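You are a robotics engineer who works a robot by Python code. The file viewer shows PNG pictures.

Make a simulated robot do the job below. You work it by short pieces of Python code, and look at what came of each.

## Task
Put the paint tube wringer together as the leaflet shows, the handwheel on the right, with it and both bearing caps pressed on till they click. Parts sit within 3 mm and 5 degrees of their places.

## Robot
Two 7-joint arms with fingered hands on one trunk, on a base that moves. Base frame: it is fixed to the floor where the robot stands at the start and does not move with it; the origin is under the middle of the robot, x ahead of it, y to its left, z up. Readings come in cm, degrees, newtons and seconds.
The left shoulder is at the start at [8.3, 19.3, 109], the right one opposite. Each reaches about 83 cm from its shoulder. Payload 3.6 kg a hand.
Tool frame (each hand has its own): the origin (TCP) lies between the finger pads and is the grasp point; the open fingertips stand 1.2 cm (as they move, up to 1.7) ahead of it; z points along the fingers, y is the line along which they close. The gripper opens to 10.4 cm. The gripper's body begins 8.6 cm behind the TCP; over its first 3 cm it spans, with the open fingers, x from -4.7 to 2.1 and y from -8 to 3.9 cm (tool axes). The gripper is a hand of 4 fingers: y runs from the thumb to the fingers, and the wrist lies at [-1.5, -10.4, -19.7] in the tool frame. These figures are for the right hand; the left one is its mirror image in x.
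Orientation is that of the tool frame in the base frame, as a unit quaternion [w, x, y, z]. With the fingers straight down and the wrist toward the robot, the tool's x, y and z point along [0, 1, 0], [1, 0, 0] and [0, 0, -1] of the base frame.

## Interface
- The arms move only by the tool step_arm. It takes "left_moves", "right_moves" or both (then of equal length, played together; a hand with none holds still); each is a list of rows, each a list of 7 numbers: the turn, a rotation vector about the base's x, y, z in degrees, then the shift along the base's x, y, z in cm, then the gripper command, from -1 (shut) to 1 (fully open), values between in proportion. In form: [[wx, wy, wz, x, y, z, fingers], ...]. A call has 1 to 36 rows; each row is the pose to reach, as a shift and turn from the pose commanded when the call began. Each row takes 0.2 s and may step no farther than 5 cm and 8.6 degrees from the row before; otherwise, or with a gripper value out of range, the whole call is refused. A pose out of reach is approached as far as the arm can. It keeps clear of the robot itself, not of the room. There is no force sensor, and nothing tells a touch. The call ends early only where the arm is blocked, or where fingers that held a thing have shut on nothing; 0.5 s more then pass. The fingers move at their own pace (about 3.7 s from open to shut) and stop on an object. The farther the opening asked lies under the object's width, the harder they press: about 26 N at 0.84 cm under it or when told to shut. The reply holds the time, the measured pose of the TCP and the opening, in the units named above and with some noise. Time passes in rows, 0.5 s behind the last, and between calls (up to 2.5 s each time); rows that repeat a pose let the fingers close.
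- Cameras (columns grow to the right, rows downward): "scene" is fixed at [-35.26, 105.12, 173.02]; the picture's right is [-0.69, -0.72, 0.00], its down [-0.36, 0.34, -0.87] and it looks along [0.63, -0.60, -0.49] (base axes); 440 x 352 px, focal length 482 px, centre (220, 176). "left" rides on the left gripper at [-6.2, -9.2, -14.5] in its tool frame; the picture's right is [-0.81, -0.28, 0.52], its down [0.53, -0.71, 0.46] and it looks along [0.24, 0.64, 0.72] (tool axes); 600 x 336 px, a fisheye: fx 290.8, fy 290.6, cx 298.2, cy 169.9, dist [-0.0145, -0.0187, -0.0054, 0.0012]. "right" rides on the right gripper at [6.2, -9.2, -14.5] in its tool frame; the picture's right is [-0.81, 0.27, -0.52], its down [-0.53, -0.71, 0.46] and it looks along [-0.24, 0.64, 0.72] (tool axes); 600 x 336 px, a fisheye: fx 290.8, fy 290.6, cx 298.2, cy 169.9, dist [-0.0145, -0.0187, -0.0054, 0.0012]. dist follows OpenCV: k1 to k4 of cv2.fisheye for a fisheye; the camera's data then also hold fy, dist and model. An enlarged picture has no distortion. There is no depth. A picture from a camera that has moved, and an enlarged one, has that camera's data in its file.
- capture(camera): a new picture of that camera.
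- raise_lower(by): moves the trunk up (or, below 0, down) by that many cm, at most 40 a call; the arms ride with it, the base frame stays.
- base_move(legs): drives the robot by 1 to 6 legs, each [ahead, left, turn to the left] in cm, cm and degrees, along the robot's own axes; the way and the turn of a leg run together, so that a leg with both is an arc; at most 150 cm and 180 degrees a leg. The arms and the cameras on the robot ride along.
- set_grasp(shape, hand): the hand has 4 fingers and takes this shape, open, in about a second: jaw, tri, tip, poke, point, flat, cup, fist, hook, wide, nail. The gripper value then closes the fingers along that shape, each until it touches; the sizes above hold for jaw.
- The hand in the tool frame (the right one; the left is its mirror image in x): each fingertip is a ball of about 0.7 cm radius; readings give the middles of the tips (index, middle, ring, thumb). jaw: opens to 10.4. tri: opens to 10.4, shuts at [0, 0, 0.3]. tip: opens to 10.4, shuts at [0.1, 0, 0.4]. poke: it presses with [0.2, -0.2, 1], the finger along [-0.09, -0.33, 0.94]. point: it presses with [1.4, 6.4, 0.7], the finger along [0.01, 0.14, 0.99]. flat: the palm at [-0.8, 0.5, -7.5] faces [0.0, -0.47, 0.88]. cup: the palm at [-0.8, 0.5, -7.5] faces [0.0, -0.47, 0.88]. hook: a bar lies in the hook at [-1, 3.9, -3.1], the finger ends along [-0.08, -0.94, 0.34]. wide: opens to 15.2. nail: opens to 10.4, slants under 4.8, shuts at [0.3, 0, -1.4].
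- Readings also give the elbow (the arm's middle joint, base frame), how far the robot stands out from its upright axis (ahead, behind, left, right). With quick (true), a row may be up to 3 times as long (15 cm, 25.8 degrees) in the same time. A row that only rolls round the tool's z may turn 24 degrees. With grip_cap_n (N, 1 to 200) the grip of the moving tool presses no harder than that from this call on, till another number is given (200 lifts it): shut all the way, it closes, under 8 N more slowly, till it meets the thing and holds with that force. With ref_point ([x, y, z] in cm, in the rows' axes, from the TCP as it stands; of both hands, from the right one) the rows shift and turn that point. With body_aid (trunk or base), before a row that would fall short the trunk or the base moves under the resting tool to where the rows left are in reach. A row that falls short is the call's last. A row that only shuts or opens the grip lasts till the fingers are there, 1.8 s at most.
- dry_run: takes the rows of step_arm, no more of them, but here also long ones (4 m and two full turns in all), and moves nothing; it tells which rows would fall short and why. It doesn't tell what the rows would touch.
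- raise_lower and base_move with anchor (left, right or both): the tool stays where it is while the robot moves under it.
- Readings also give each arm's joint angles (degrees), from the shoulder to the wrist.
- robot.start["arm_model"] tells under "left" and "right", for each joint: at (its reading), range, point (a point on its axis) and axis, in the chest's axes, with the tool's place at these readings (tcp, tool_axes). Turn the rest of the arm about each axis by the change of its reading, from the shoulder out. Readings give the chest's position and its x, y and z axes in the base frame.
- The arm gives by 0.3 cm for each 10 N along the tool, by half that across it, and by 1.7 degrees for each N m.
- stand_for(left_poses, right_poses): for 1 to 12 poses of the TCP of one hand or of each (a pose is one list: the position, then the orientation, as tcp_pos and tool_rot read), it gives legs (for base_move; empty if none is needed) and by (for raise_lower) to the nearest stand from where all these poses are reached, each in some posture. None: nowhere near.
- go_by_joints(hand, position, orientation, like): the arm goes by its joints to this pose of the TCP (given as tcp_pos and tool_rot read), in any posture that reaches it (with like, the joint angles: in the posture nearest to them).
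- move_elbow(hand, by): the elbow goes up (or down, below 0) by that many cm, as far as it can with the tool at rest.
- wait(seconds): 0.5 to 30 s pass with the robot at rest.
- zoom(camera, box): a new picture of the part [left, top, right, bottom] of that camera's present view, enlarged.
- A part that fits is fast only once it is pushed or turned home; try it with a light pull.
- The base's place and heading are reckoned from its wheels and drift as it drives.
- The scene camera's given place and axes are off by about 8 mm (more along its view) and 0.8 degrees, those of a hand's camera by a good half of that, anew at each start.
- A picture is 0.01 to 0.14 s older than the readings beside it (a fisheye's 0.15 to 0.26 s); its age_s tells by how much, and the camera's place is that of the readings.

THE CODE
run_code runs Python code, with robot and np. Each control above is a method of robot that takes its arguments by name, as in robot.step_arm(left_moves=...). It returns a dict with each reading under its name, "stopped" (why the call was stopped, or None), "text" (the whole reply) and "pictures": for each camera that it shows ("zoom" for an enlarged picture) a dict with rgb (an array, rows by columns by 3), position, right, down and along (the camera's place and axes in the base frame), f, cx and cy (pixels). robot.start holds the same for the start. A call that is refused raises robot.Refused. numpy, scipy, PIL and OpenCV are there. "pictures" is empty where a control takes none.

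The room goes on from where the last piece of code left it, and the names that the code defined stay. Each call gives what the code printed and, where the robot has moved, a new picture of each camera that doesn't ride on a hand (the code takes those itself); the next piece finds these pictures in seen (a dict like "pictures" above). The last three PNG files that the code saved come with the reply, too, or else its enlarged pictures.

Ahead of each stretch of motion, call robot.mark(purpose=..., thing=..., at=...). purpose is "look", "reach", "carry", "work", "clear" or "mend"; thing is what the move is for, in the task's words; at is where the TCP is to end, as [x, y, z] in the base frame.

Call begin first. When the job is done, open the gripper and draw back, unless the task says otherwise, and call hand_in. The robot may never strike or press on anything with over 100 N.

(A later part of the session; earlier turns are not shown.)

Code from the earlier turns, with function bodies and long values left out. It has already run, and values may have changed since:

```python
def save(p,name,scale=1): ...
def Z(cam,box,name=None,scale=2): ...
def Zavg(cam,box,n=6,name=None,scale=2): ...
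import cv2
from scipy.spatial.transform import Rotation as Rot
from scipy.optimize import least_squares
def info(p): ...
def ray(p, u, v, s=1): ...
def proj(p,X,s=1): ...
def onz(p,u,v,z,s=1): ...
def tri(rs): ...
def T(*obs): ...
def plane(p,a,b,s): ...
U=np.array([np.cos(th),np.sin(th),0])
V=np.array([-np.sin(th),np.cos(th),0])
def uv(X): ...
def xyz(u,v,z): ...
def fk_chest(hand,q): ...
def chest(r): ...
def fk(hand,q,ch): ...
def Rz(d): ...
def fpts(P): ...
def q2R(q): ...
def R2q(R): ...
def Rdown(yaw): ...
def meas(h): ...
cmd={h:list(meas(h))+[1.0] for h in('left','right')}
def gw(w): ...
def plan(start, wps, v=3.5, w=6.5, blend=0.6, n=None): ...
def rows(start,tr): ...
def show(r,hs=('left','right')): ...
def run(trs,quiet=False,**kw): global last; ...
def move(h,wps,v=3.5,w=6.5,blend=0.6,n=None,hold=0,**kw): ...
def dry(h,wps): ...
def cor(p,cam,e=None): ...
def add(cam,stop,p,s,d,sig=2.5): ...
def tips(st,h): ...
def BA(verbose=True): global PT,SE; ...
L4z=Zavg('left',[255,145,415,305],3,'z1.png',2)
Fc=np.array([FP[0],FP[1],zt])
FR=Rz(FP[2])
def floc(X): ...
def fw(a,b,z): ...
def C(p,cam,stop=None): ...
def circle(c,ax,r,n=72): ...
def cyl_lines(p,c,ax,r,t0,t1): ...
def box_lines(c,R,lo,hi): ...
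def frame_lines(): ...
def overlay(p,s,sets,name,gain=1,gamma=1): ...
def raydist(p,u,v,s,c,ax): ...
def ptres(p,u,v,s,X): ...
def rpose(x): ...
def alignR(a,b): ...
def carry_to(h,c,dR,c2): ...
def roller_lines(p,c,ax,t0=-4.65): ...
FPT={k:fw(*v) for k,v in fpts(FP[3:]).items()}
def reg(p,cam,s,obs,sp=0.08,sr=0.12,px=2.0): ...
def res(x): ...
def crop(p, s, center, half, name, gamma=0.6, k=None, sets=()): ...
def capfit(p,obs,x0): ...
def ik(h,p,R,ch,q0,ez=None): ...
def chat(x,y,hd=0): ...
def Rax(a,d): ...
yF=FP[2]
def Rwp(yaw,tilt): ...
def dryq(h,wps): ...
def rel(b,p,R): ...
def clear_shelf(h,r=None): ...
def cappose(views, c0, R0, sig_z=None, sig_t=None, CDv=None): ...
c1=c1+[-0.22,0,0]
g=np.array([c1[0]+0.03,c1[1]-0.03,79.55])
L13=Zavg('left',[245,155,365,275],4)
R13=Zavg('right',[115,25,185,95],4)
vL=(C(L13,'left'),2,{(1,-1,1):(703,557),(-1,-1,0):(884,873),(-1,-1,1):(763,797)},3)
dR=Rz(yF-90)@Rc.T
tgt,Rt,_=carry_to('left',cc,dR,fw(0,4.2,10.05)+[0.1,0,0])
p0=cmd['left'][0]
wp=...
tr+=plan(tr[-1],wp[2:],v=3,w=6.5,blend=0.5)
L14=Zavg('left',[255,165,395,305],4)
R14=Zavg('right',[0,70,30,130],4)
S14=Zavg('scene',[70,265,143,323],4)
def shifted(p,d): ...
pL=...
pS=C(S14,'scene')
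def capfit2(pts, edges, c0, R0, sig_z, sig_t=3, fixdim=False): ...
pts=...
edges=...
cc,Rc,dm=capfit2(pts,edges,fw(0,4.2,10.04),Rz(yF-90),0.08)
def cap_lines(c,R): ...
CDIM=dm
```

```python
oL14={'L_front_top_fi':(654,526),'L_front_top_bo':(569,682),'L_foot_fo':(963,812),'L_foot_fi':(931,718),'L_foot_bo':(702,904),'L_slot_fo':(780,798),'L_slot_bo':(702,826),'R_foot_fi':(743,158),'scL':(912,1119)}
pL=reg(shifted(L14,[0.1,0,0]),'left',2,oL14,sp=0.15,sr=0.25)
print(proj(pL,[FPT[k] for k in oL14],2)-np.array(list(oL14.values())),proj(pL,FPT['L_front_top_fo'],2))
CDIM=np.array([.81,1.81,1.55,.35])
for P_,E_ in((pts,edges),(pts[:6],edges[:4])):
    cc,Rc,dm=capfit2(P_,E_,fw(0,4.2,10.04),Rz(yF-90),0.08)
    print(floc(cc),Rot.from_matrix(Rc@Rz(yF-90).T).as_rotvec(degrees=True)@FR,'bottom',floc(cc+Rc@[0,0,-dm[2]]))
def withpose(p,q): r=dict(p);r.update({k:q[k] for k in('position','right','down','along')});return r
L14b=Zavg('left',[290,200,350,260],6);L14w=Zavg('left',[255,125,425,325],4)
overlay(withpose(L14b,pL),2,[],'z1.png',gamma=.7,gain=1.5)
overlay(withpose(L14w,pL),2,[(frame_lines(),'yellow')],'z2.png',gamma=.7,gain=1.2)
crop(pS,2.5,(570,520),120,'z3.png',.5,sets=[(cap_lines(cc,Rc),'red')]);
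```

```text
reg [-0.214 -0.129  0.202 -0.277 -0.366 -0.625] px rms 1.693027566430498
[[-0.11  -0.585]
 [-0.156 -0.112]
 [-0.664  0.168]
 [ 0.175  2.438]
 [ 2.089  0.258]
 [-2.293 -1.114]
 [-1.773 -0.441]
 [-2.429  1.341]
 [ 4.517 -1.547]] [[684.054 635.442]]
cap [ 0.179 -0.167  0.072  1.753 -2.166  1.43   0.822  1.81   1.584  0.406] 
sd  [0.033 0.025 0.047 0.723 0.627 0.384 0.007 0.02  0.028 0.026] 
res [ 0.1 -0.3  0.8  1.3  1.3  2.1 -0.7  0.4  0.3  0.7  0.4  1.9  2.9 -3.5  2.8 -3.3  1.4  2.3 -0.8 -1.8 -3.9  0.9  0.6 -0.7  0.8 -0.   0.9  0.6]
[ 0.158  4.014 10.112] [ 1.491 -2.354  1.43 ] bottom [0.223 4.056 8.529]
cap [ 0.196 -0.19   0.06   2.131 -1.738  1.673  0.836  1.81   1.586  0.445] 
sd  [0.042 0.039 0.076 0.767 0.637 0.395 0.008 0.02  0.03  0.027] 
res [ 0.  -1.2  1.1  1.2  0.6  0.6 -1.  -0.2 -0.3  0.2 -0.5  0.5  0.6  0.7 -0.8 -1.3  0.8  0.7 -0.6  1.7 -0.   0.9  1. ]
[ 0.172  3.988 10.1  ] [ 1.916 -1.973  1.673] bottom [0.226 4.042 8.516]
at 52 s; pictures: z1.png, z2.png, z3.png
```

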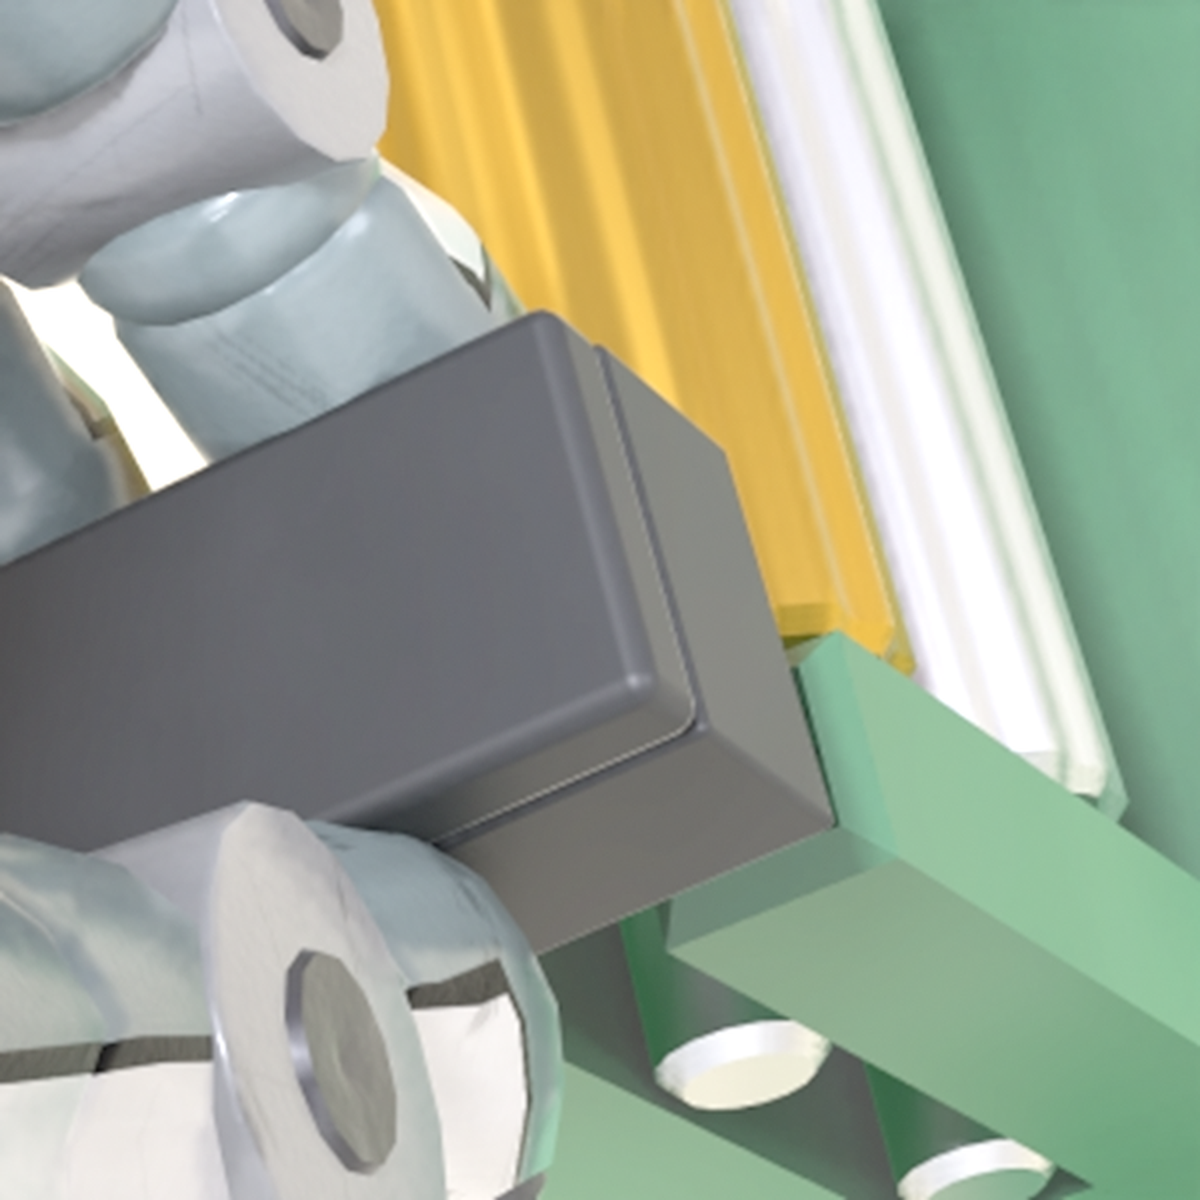

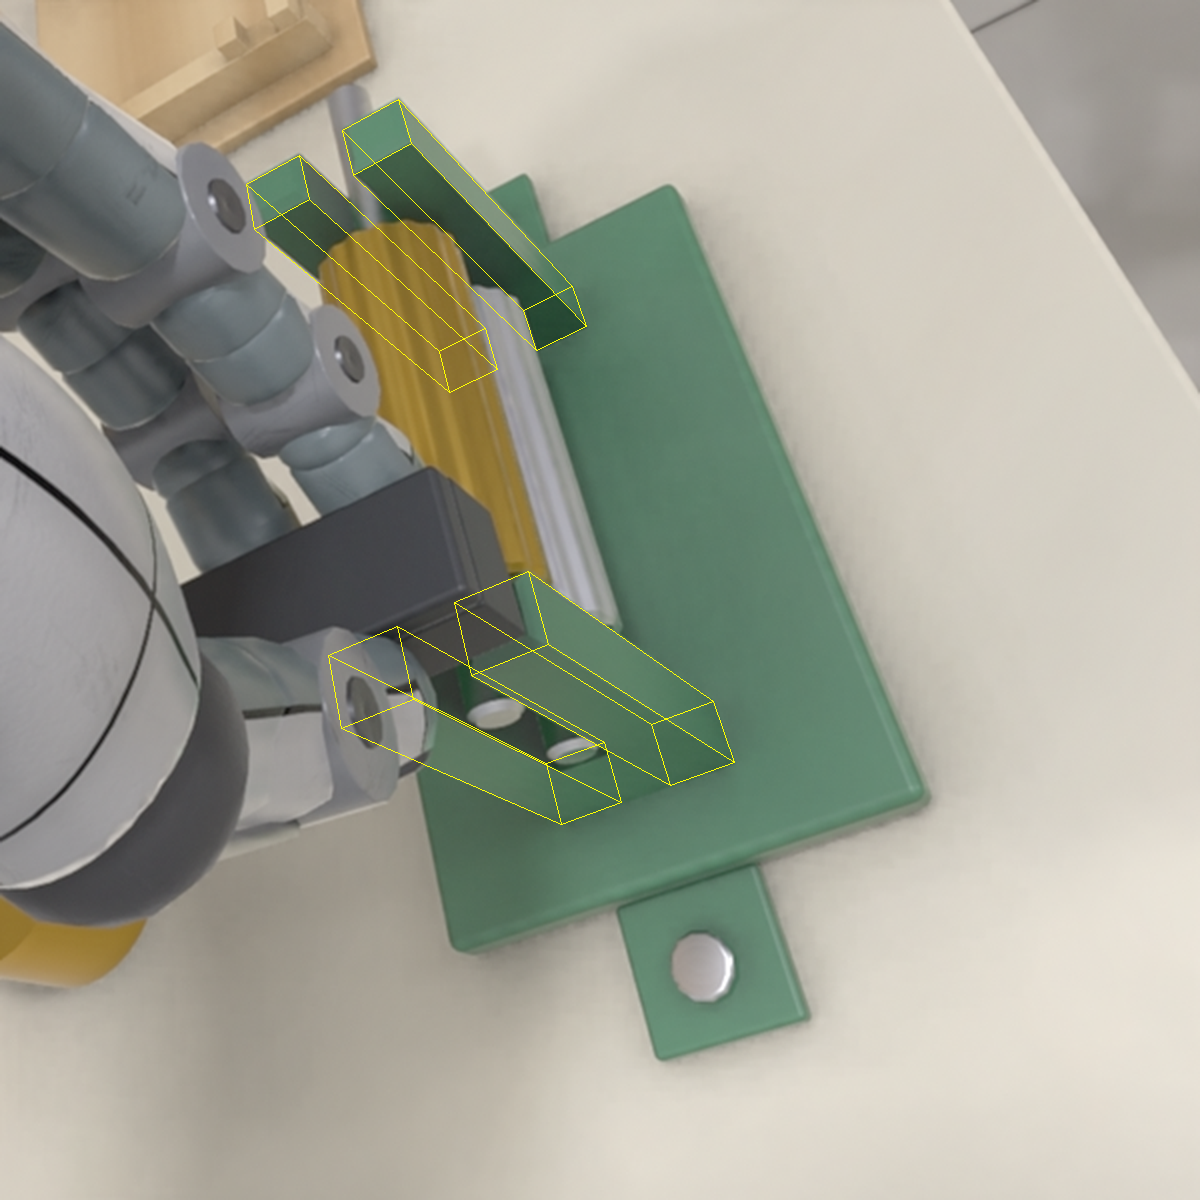

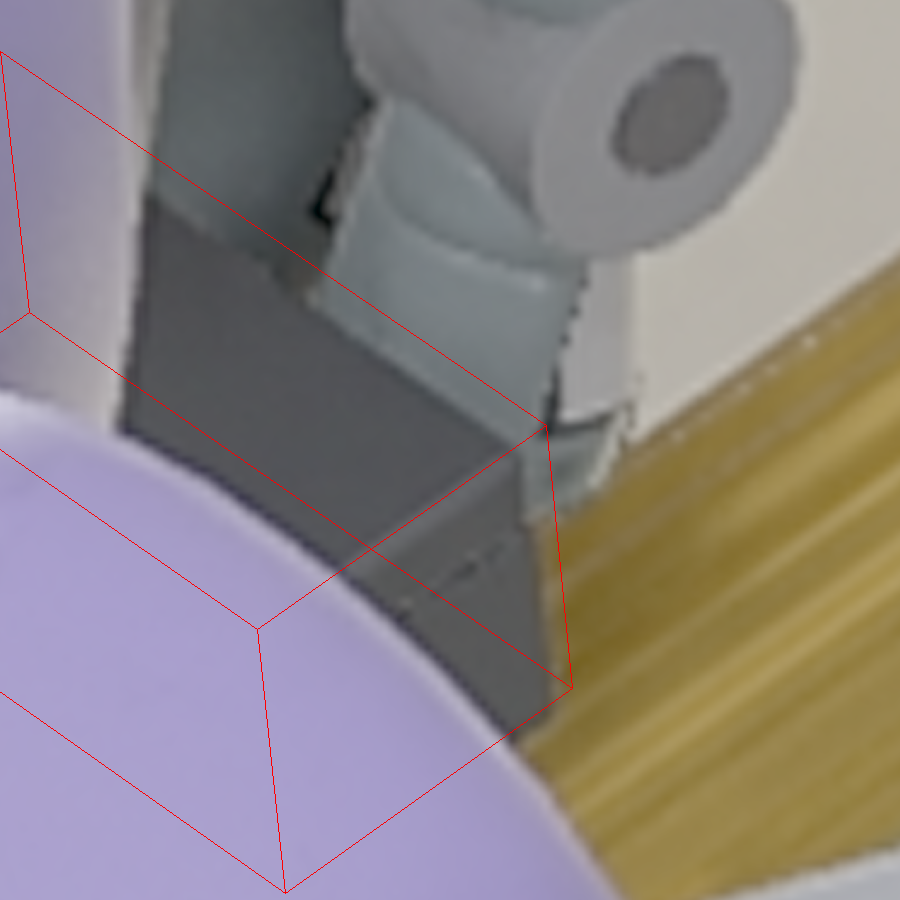

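```python
def conv(pa,pb,uvp,s=2):
    o,d=ray(pa,*uvp,s);return tuple(proj(withpose(pb,pa),o+10*d,s)[0])
def conv2(pa,pb,uvp,s=2):
    a=(np.array(uvp)+.5)/s-.5;b=(a-[pa['cx'],pa['cy']])/pa['f']*pb['f']+[pb['cx'],pb['cy']];return tuple((b+.5)*s-.5)
for k,v in {'L_front_top_fi':(838,631),'L_front_top_fo':(898,858),'L_front_top_bo':(667,950)}.items(): oL14[k]=conv2(L14b,L14,v)
for k,v in {'R_front_top_fo':(400,98),'R_front_top_bo':(342,130),'R_back_top_bo':(246,184),'R_back_top_fo':(301,154)}.items(): oL14[k]=conv2(L14w,L14,v)
pL=reg(shifted(L14,[0.1,0,0]),'left',2,oL14,sp=0.15,sr=0.25);pb=withpose(L14b,pL)
pts=[(pb,2,(1,-1,'S'),(602,346),4),(pb,2,(-1,-1,'S'),(703,724),4),(pb,2,(1,-1,'B'),(724,449),3),(pb,2,(-1,-1,'B'),(836,825),3),(pb,2,(-1,-1,'T'),(640,684),8),(pb,2,(1,-1,'T'),(545,305),6),(pS,2.5,(1,-1,'T'),(588,521),2),(pS,2.5,(1,-1,'B'),(598,592),2)]
edges=[(pL,2,(1,-1,'T'),(1,1,'T'),(140,541),2),(pb,2,(1,-1,'T'),(1,1,'T'),(0,567),3),(pb,2,(-1,-1,'B'),(-1,1,'B'),(540,951),3),(pb,2,(-1,-1,'S'),(-1,1,'S'),(452,847),4),(pS,2.5,(1,-1,'T'),(1,1,'T'),(495,455),2)]
for P_,E_ in((pts[:6],edges[:4]),(pts,edges)):
    cc,Rc,dm=capfit2(P_,E_,fw(0,4.2,10.04),Rz(yF-90),0.08)
    print(floc(cc),Rot.from_matrix(Rc@Rz(yF-90).T).as_rotvec(degrees=True)@FR,'bottom',floc(cc+Rc@[0,0,-dm[2]]))
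CDIM=dm
overlay(pb,2,[(frame_lines(),'yellow'),(cap_lines(cc,Rc),'red')],'z1.png',gamma=.6)
crop(pS,2.5,(570,520),120,'z3.png',.5,sets=[(cap_lines(cc,Rc),'red')]);
```

```text
reg [-0.194 -0.137  0.228 -0.327 -0.419 -0.668] px rms 1.4098620719674306
cap [ 0.241 -0.175  0.066  1.933 -1.411  1.884  0.837  1.81   1.591  0.474] 
sd  [0.042 0.038 0.075 0.717 0.568 0.342 0.007 0.02  0.028 0.027] 
res [-0.1 -0.7  0.8  1.2  0.6  0.2 -0.9 -0.3  0.4  0.  -0.2  0.5  0.6  0.3 -0.3 -1.4  0.8  0.6 -0.5  1.8 -0.   1.   1.2]
[ 0.22   3.999 10.106] [ 1.757 -1.625  1.884] bottom [0.264 4.048 8.517]
cap [ 0.258 -0.19   0.006  1.444 -1.903  1.634  0.83   1.81   1.597  0.441] 
sd  [0.032 0.024 0.046 0.677 0.56  0.332 0.006 0.02  0.027 0.026] 
res [ 0.  -0.   0.7  1.3  1.2  1.6 -0.7  0.2  1.   0.6  0.8  1.6  2.2 -3.2  2.4 -3.8  0.9  1.4 -0.5 -1.9 -3.   0.1  0.5 -0.6  1.3 -0.   1.2  0.9]
[ 0.235  3.981 10.046] [ 1.214 -2.057  1.634] bottom [0.291 4.016 8.451]
at 52 s; pictures: z1.png, z3.png
```

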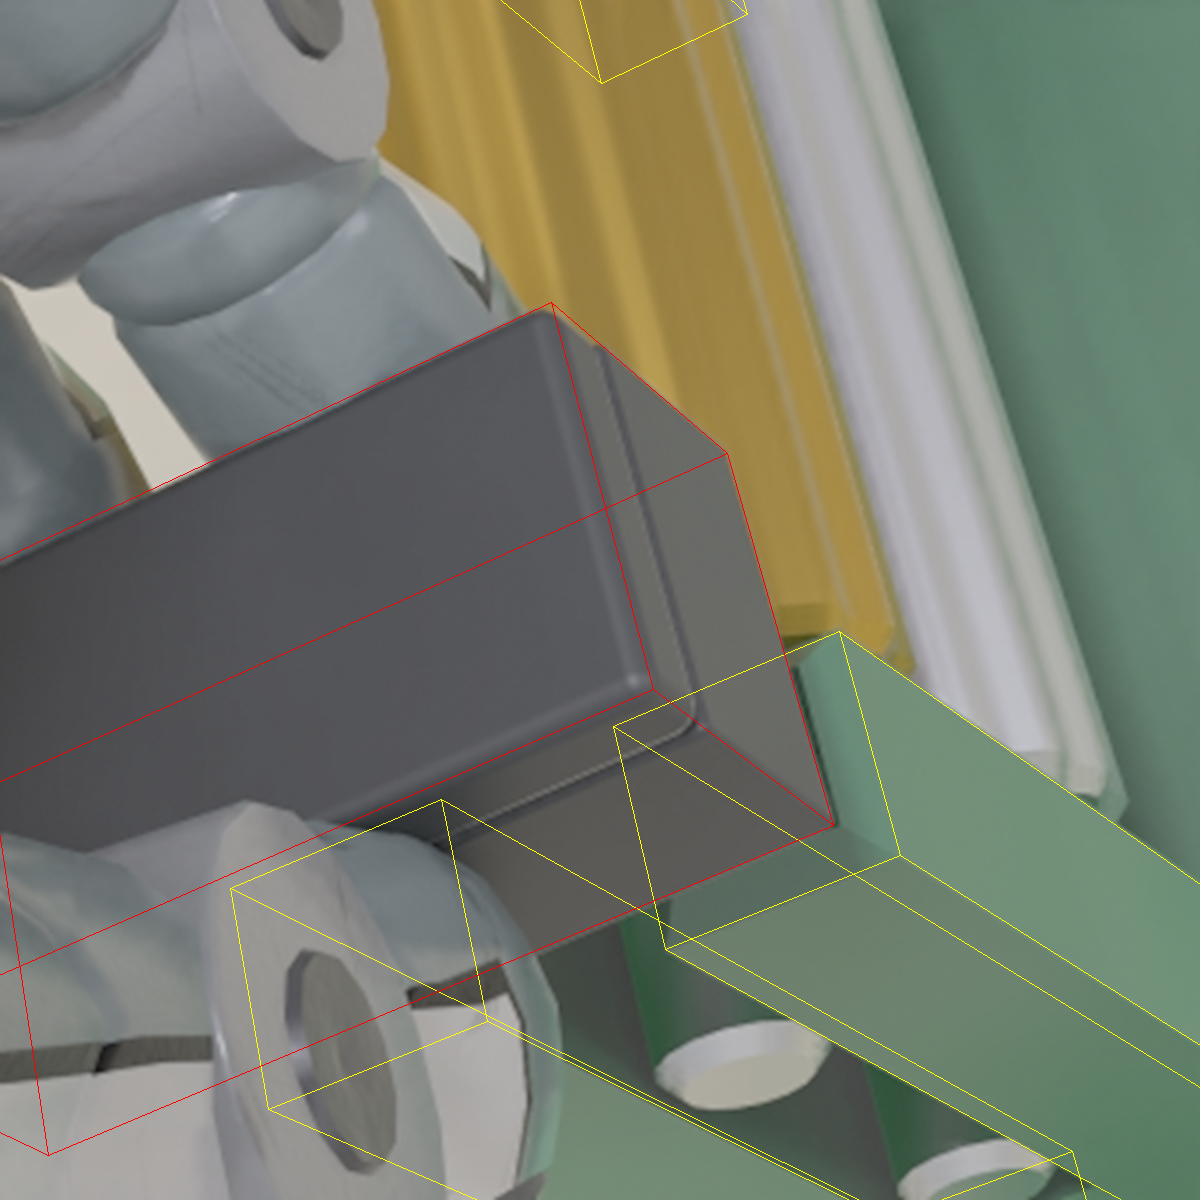

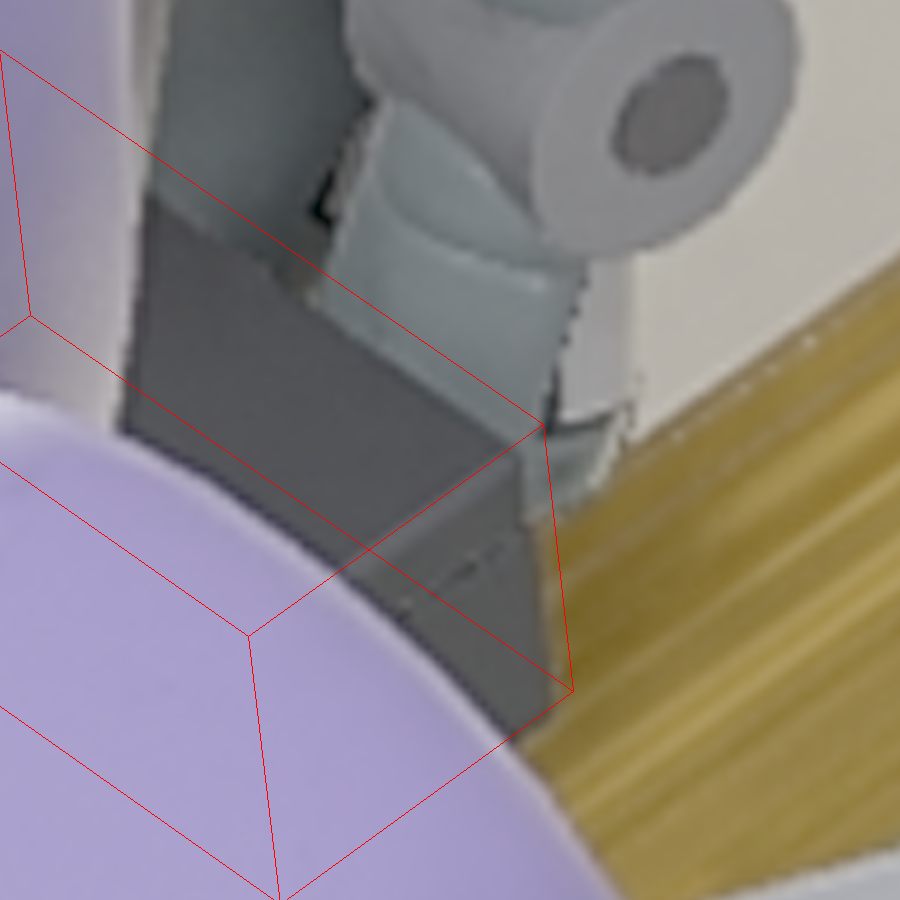

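```python
last=robot.wait(seconds=0.5);show(last,['left'])
L15=Zavg('left',[255,165,395,305],4);L15w=Zavg('left',[255,125,425,325],4);S15=Zavg('scene',[70,265,143,323],4)
def track(pa,pb,pts,s=2,win=21):
    g=lambda p:np.clip(255*(np.asarray(p['rgb']).mean(2)/255)**.6,0,255).astype('uint8')
    a=((np.array(pts,float)+.5)/s-.5).astype('float32')[:,None]
    b,st,err=cv2.calcOpticalFlowPyrLK(g(pa),g(pb),a,None,winSize=(win,win),maxLevel=2)
    return (b[:,0]+.5)*s-.5
kk=['L_foot_fo','L_foot_fi','L_slot_fo','L_slot_bo','R_foot_fi','scL']
print(track(L14,L15,[oL14[k] for k in kk])-np.array([oL14[k] for k in kk]))
print(track(L14,L15,[(511,370),(570,560)]),track(S14,S15,[(587,523),(630,428)],2.5))
overlay(L15,2,[],'z1.png',gamma=.7,gain=1.3);overlay(L15w,2,[],'z2.png',gamma=.7,gain=1.2)
```

```text
t 52.8 stopped: None chest [20.14, 27.24, 110.11] base [13.82, 27.08, -0.2]
left tcp [49.11 65.89 88.01] uv [56.462 59.71  88.01 ] err [-0.057 -0.019 -0.031] rerr [ 0.03  -0.099  0.014] w 1.02
  q [-28.3, 78.5, 63.8, 108.1, 120.4, -80.1, -71.3] elbow uv [ 28.12   74.548 106.2  ] tips [[-0.87, 1.03, 0.44], [0.85, 1.31, 0.35], [2.48, -0.5, -6.65], [-0.06, -1.43, 0.27]]
[[-18.083 -11.495]
 [-18.411  -9.718]
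 [-17.28   -9.833]
 [-16.393  -8.668]
 [-23.907  -3.621]
 [-13.981 -12.255]]
[[511.098 369.645]
 [569.942 560.023]] [[586.773 521.47 ]
 [629.77  426.45 ]]
at 53 s; pictures: scene, z1.png, z2.png
```

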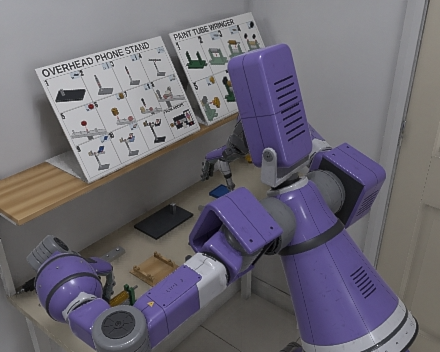

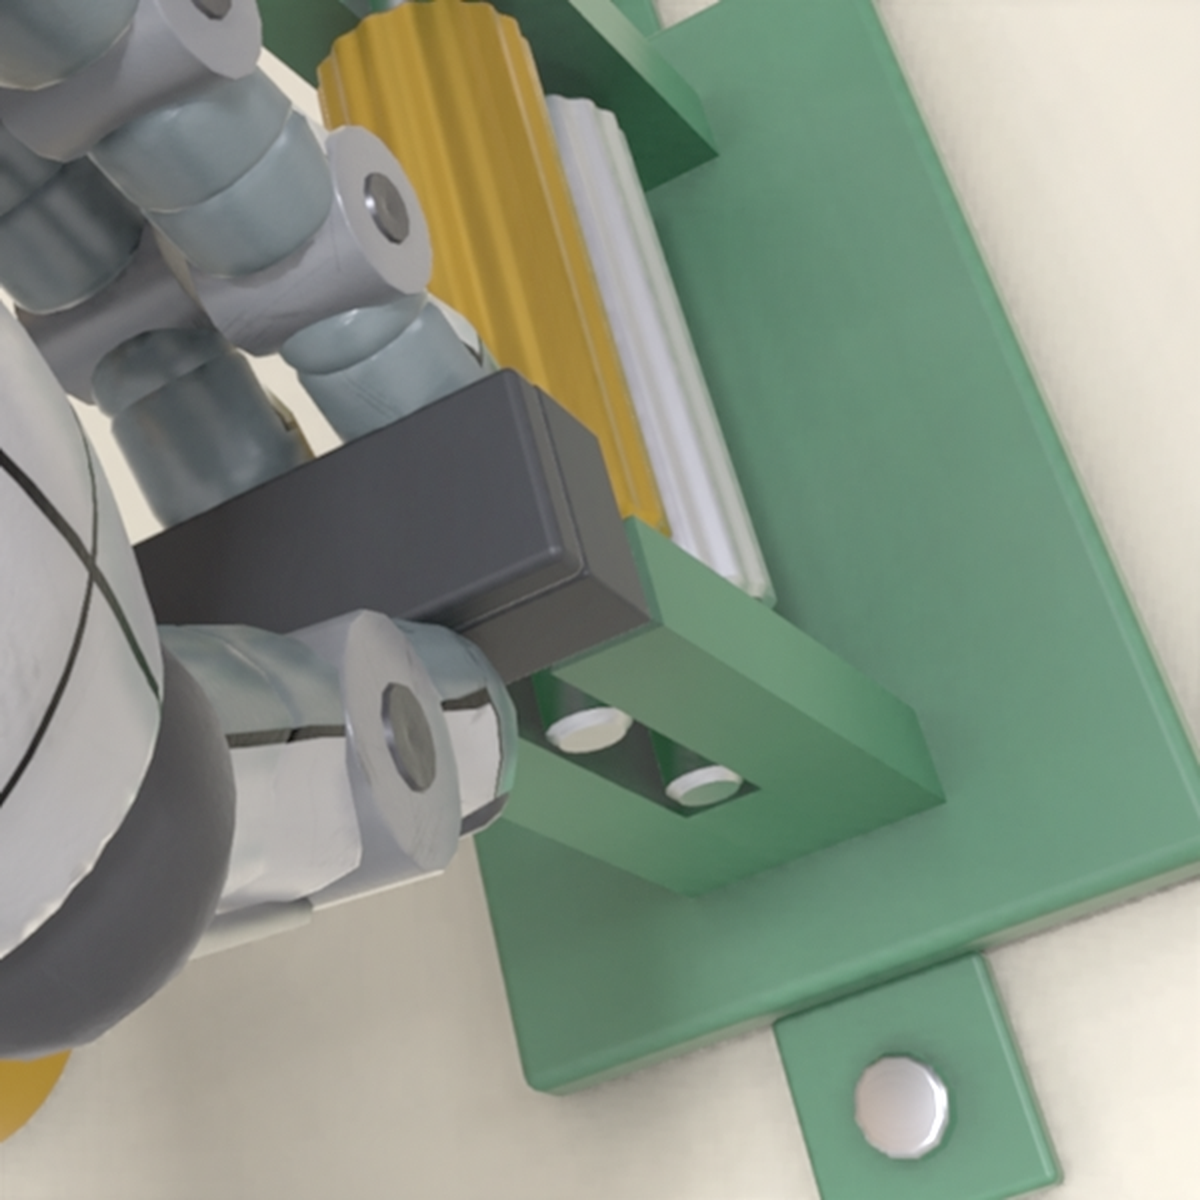

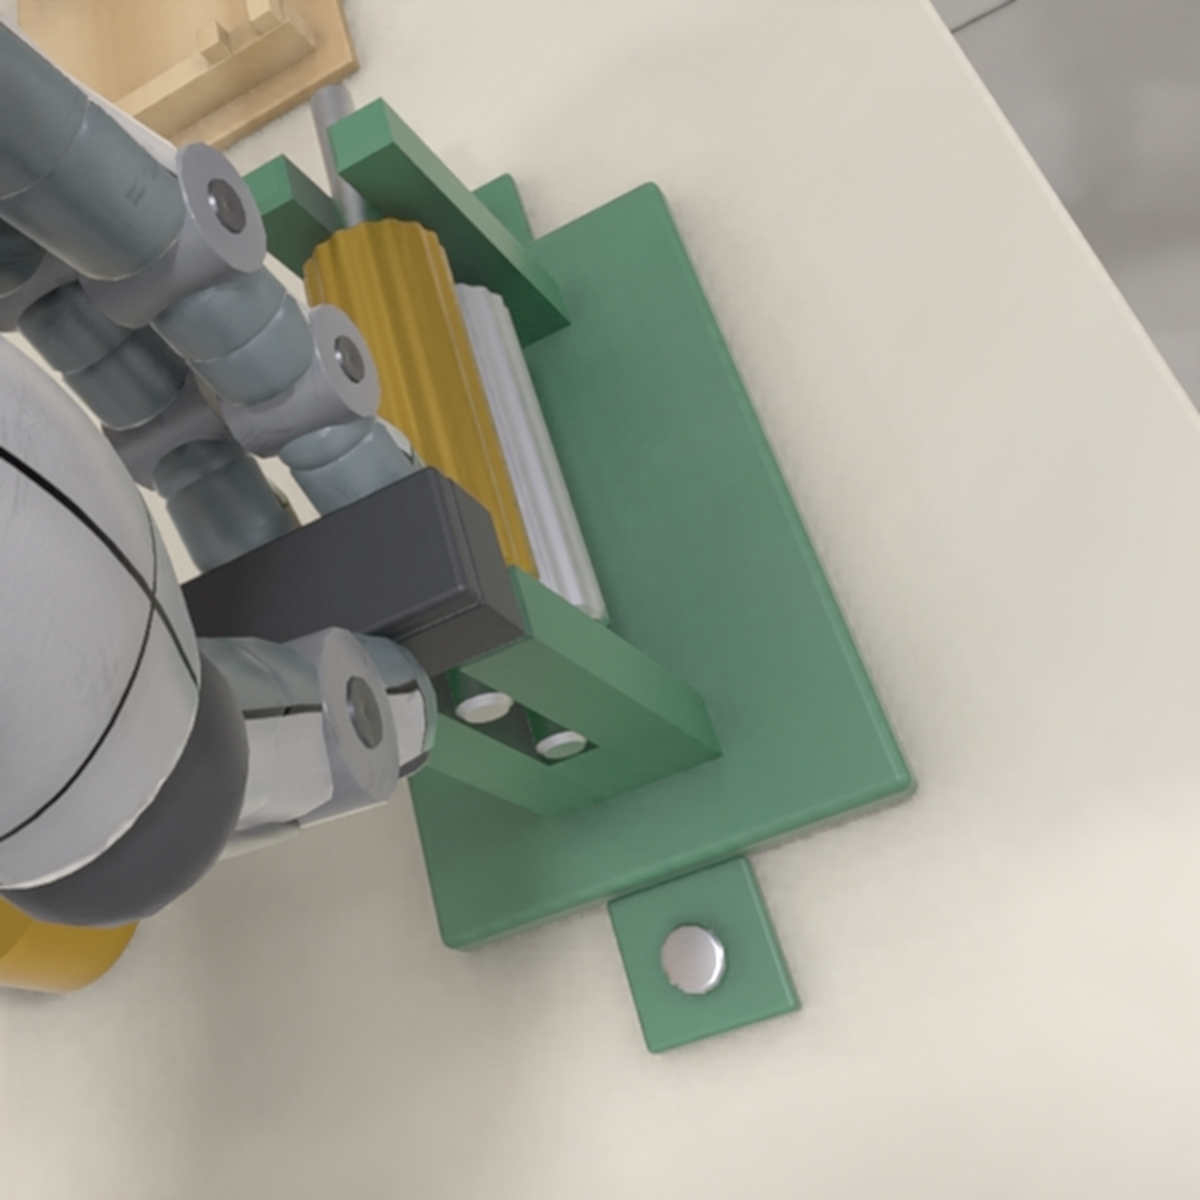

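```python
oL15={'L_front_top_fi':(634,516),'L_front_top_bo':(551,669),'L_foot_fo':(945,801),'L_foot_fi':(913,708),'L_foot_bo':(687,895),'L_slot_fo':(762,788),'L_slot_bo':(686,817),'R_foot_fi':(719,155),'scL':(899,1107)}
for k,v in {'R_front_top_fo':(382,98),'R_front_top_bo':(326,130),'R_back_top_fo':(284,155)}.items(): oL15[k]=conv2(L15w,L15,v)
pL=reg(L15,'left',2,oL15,sp=0.15,sr=0.25);pb=withpose(L14b,pL);pS=C(S15,'scene');print('drift',pL['position']-C(L15,'left')['position'])
pts=[(pb,2,(1,-1,'S'),(602,346),4),(pb,2,(-1,-1,'S'),(703,724),4),(pb,2,(1,-1,'B'),(724,449),3),(pb,2,(-1,-1,'B'),(836,825),3),(pb,2,(-1,-1,'T'),(640,684),8),(pb,2,(1,-1,'T'),(545,305),6),(pS,2.5,(1,-1,'T'),(588,520),2),(pS,2.5,(1,-1,'B'),(598,591),2)]
edges=[(pL,2,(1,-1,'T'),(1,1,'T'),(140,541),2),(pb,2,(1,-1,'T'),(1,1,'T'),(0,567),3),(pb,2,(-1,-1,'B'),(-1,1,'B'),(540,951),3),(pb,2,(-1,-1,'S'),(-1,1,'S'),(452,847),4),(pS,2.5,(1,-1,'T'),(1,1,'T'),(495,454),2)]
CDIM=np.array([.825,1.825,1.58,.4])
for P_,E_ in((pts[:6],edges[:4]),(pts,edges)):
    cc,Rc,dm=capfit2(P_,E_,fw(0,4.2,10.06),Rz(yF-90),0.08)
    print(floc(cc),Rot.from_matrix(Rc@Rz(yF-90).T).as_rotvec(degrees=True)@FR,'bottom',floc(cc+Rc@[0,0,-dm[2]]))
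CDIM=dm;CDIM[1]=CDIM[0]+1.0
```

```text
reg [-0.049  0.005  0.082  0.066  0.083 -0.043] px rms 1.3175159580549705
drift [ 0.075 -0.047 -0.036]
cap [ 0.116 -0.068  0.031  2.034 -1.313  1.127  0.837  1.825  1.6    0.482] 
sd  [0.041 0.039 0.075 0.716 0.565 0.341 0.007 0.02  0.028 0.027] 
res [-0.2 -0.7  0.9  1.2  0.5  0.2 -0.7 -0.3  0.3 -0.1 -0.4  0.4  0.5  0.1 -0.  -1.3  0.4  0.7 -0.4  0.8 -0.   0.5  0.8]
[ 0.107  4.119 10.091] [ 1.868 -1.539  1.127] bottom [0.15  4.171 8.492]
cap [ 0.081 -0.028  0.111  1.983 -1.279  1.096  0.832  1.825  1.594  0.481] 
sd  [0.031 0.024 0.046 0.679 0.552 0.333 0.006 0.02  0.026 0.025] 
res [-0.3 -0.6  0.8  1.3  0.5  0.2 -0.8 -0.2  0.2 -0.  -0.5  0.4  0.6  0.1  0.7  0.   0.5  0.1 -0.  -1.2  0.3  1.4  0.7 -0.4  0.5 -0.   0.4  0.8]
[ 0.077  4.163 10.171] [ 1.822 -1.5    1.096] bottom [0.118 4.214 8.578]
at 53 s; pictures: none, as the robot has not moved
```

```python
rv=Rot.from_matrix(Rc@Rz(yF-90).T).as_rotvec()*[.6,.6,1]
dR=Rot.from_rotvec(-rv).as_matrix()
cb=cc+Rc@[0,0,-dm[2]]
r=move('left',[carry_to('left',cb,dR,fw(0,4.2,8.25)),carry_to('left',cb,dR,fw(0,4.2,7.3))],v=0.35,w=2,blend=0.3,hold=1)
L16=Zavg('left',[255,165,395,305],3);S16=Zavg('scene',[70,265,143,323],3)
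print(track(L15,L16,[(511,370),(570,560),(250,490)]))
overlay(C(L16,'left'),2,[],'z1.png',gamma=.7,gain=1.3);overlay(C(S16,'scene'),2.5,[(cap_lines(fw(0,4.2,8.9),Rz(yF-90)),'red')],'z2.png',gamma=.7)
```

```text
t 54.5 stopped: None chest [20.14, 27.24, 110.11] base [13.82, 27.08, -0.2]
left tcp [49.04 65.91 86.67] uv [56.395 59.738 86.67 ] err [-0.026 -0.001 -0.097] rerr [-0.009 -0.203 -0.157] w 1.02
  q [-28.9, 79.2, 61.3, 106.5, 121.7, -79.1, -74.5] elbow uv [ 28.533  74.721 106.01 ] tips [[-0.87, 1.03, 0.44], [0.85, 1.31, 0.35], [2.48, -0.5, -6.65], [-0.06, -1.43, 0.27]]
[[511.248 369.373]
 [570.429 559.223]
 [250.309 489.116]]
at 55 s; pictures: scene, z1.png, z2.png
```

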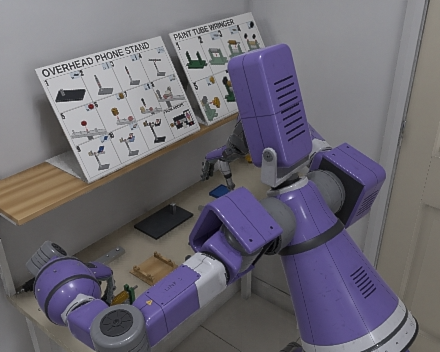

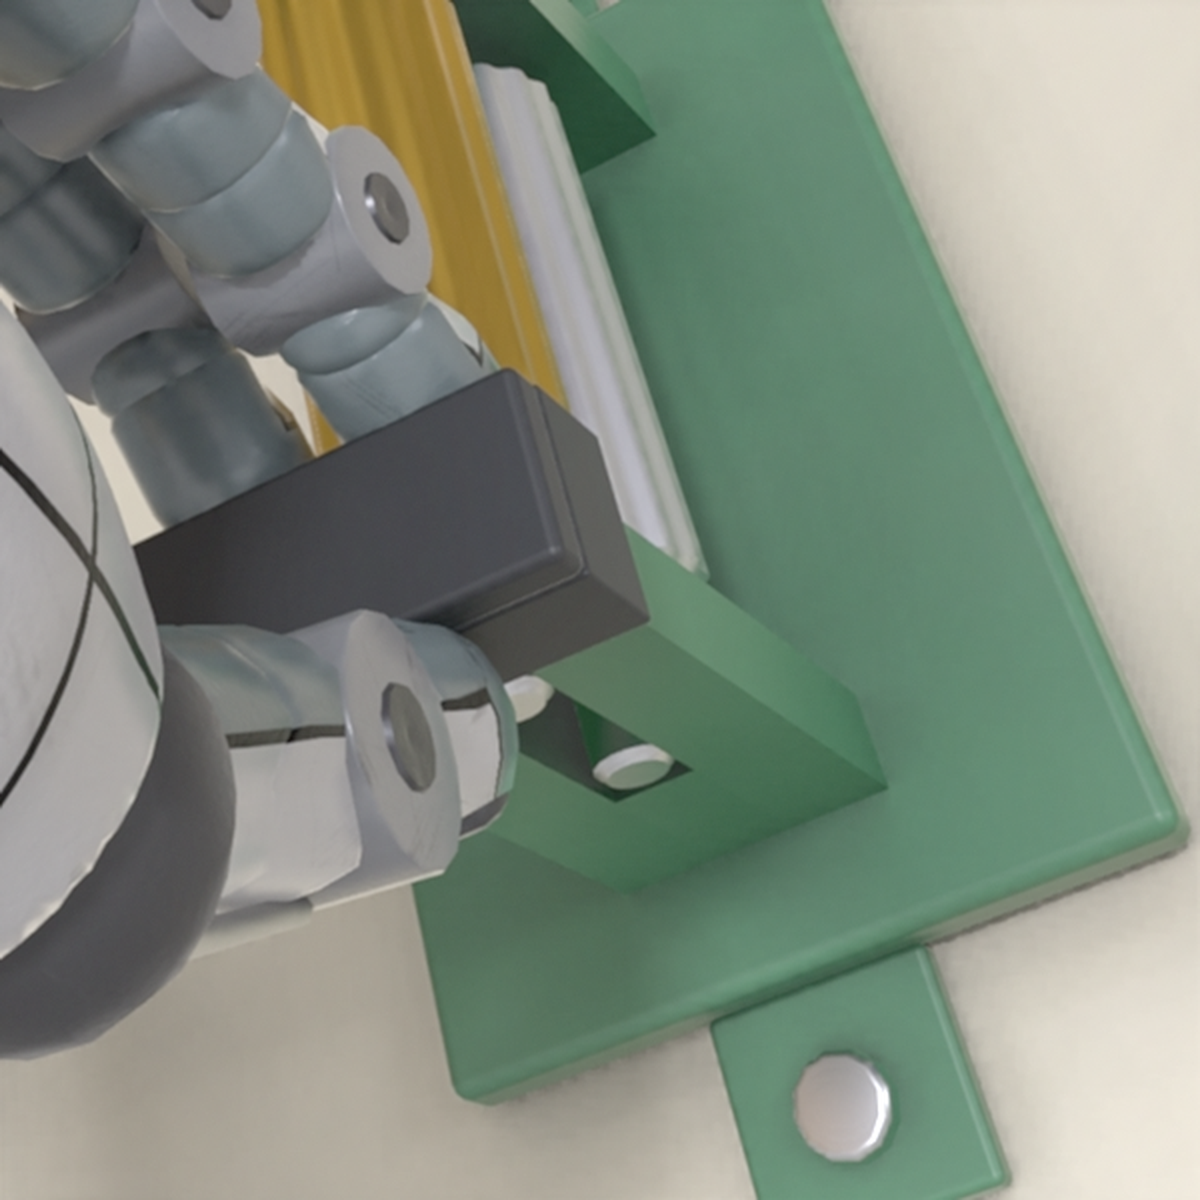

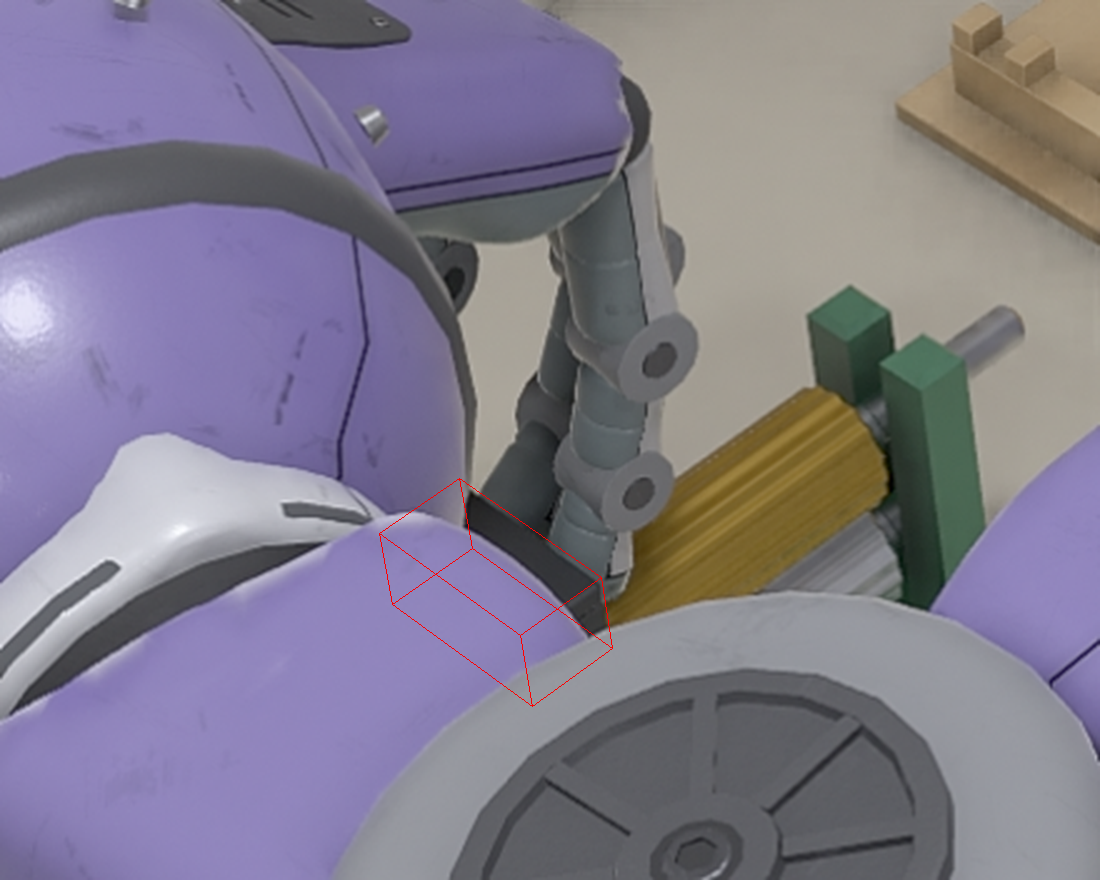

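```python
robot.mark(purpose='work',thing='bearing cap',at=[float(a) for a in cmd['left'][0]+[0,0,-0.6]])
r=move('left',[(cmd['left'][0]+[0,0,-0.9],None,None)],v=0.3,hold=1,grip_cap_n=24)
L17=Zavg('left',[255,165,395,305],3);S17=Zavg('scene',[70,265,143,323],3)
print(track(L16,L17,[(511,370),(570,560),(250,490)]))
overlay(C(L17,'left'),2,[],'z1.png',gamma=.7,gain=1.3);overlay(C(S17,'scene'),2.5,[(cap_lines(fw(0,4.2,8.3),Rz(yF-90)),'red')],'z2.png',gamma=.7)
```

```text
t 56.0 stopped: None chest [19.9, 27.09, 110.14] base [13.81, 27.08, -0.2]
left tcp [48.89 65.83 86.23] uv [56.237 59.676 86.23 ] err [-0.176 -0.081  0.363] rerr [-0.351 -0.238 -0.155] w 0.9
  q [-29.0, 79.4, 60.3, 106.1, 122.1, -78.5, -75.5] elbow uv [ 28.594  74.473 106.09 ] tips [[-0.86, 0.9, 0.43], [0.78, 1.24, 0.32], [2.48, -0.5, -6.65], [-0.06, -1.43, 0.27]]
[[506.007 376.243]
 [565.063 566.861]
 [254.38  491.969]]
at 56 s; pictures: scene, z1.png, z2.png
```

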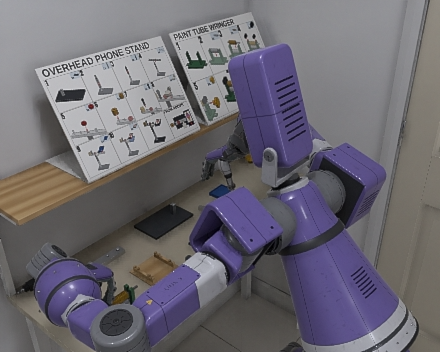

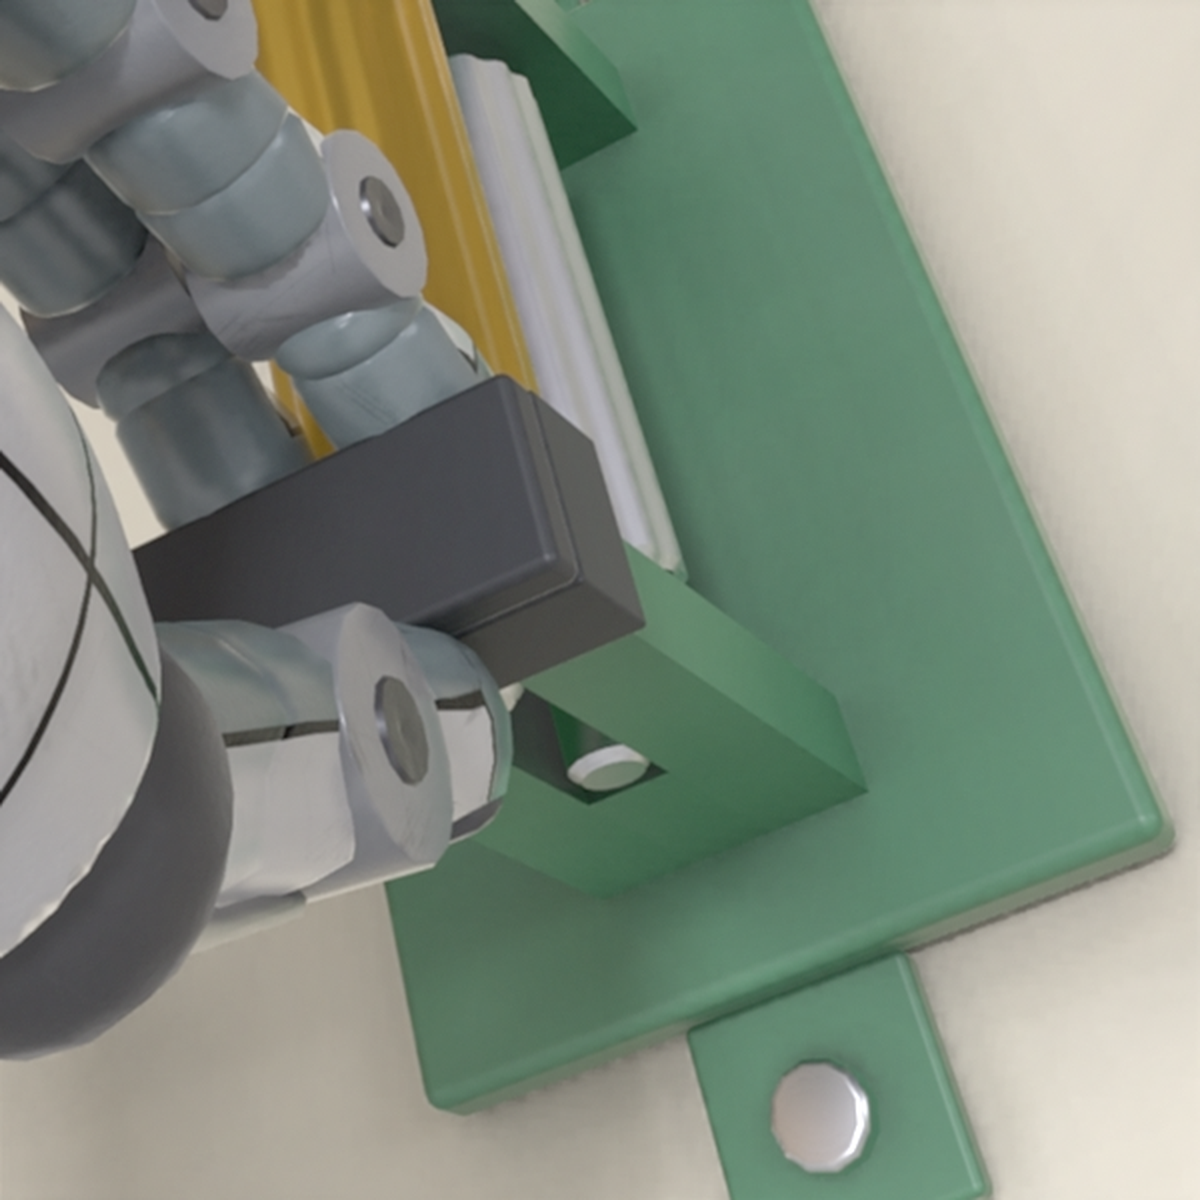

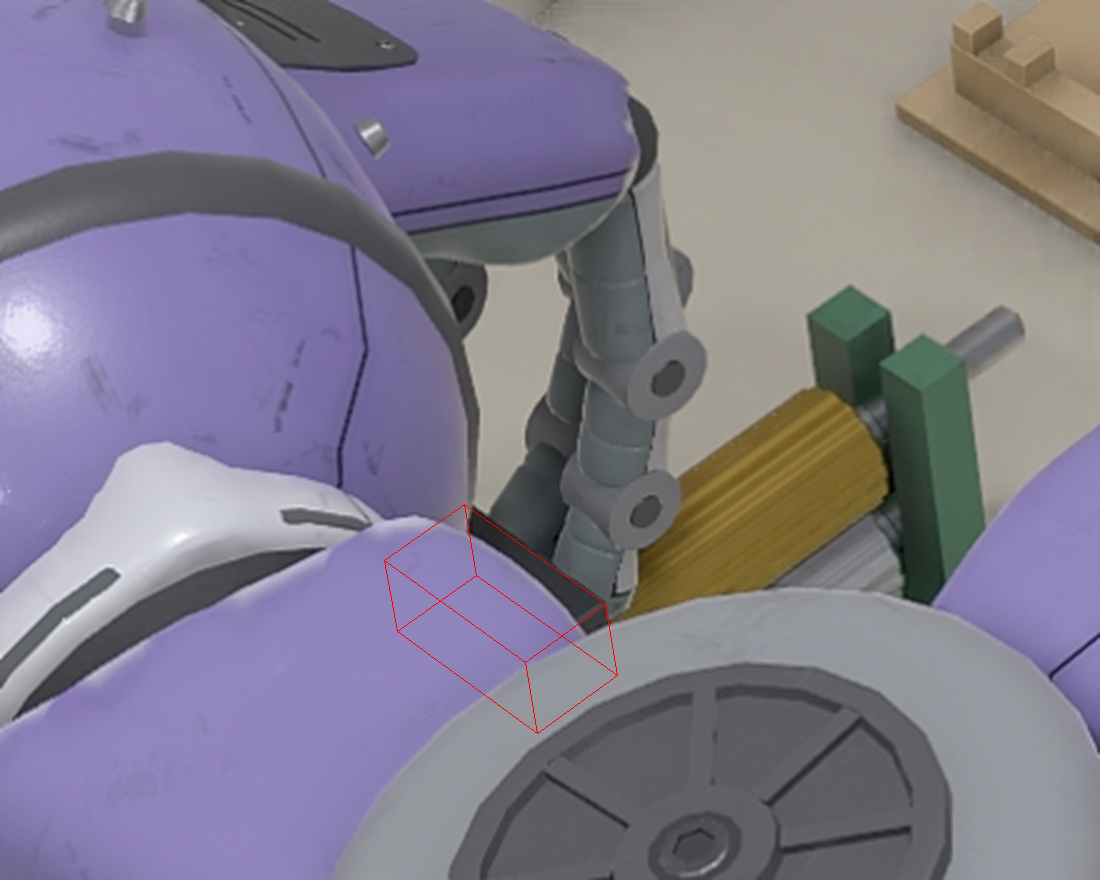

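```python
p4=C(L4z,'left','l4')
# chamfer top corner on the diagonal of the right front post
for uvp,(sa,sb,a0,b0) in (((766,599),(1,1,-1.5,-4.7)),((690,636),(1,-1,-1.5,-3.7))):
    o=least_squares(lambda x:proj(p4,fw(a0+sa*x[0],b0+sb*x[0],x[1]),2)[0]-uvp,[.1,7.9]);print(o.x)
oL17={'L_foot_fo':(867,790),'L_foot_fi':(835,693),'L_foot_bo':(602,897),'L_slot_fo':(668,772),'L_slot_bo':(589,806),'R_foot_fi':(638,129),'scL':(818,1117)}
pL=reg(L17,'left',2,oL17,sp=0.1,sr=0.15);pS=C(S17,'scene')
pts=[(pL,2,(1,-1,'S'),(532,393),2),(pL,2,(-1,-1,'S'),(581,579),2),(pL,2,(1,-1,'B'),(592,443),2),(pL,2,(-1,-1,'B'),(645,627),2),(pL,2,(1,-1,'T'),(506,373),3),(pS,2.5,(1,-1,'T'),(604,603),2)]
edges=[(pL,2,(1,-1,'T'),(1,1,'T'),(140,547),2),(pL,2,(-1,-1,'B'),(-1,1,'B'),(505,686),2),(pS,2.5,(1,-1,'T'),(1,1,'T'),(475,509),2)]
cc,Rc,dm=capfit2(pts,edges,fw(0,4.2,8.35),Rz(yF-90),0.1,fixdim=True)
print(floc(cc),Rot.from_matrix(Rc@Rz(yF-90).T).as_rotvec(degrees=True)@FR,'bottom',floc(cc+Rc@[0,0,-dm[2]]))
```

```text
[0.142 7.767]
[0.143 7.839]
reg [-0.018 -0.014 -0.012 -0.087 -0.013 -0.018] px rms 1.7416170434704612
cap [ 0.002 -0.087  0.015  0.751 -0.659 -0.17   0.83   1.832  1.592  0.479] 
sd  [0.028 0.03  0.058 0.657 0.633 0.409 0.003 0.004 0.008 0.017] 
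res [-0.4 -0.8  0.6  0.8  0.3  0.1  0.1  0.  -1.2  0.3  1.5 -0.3  0.1  0.6 -1.   0.2  0.3 -0.2 -0.6 -0.  -0.2 -0.1]
[-0.008  4.114  8.365] [ 0.67  -0.741 -0.17 ] bottom [0.013 4.132 6.773]
at 56 s; pictures: none, as the robot has not moved
```

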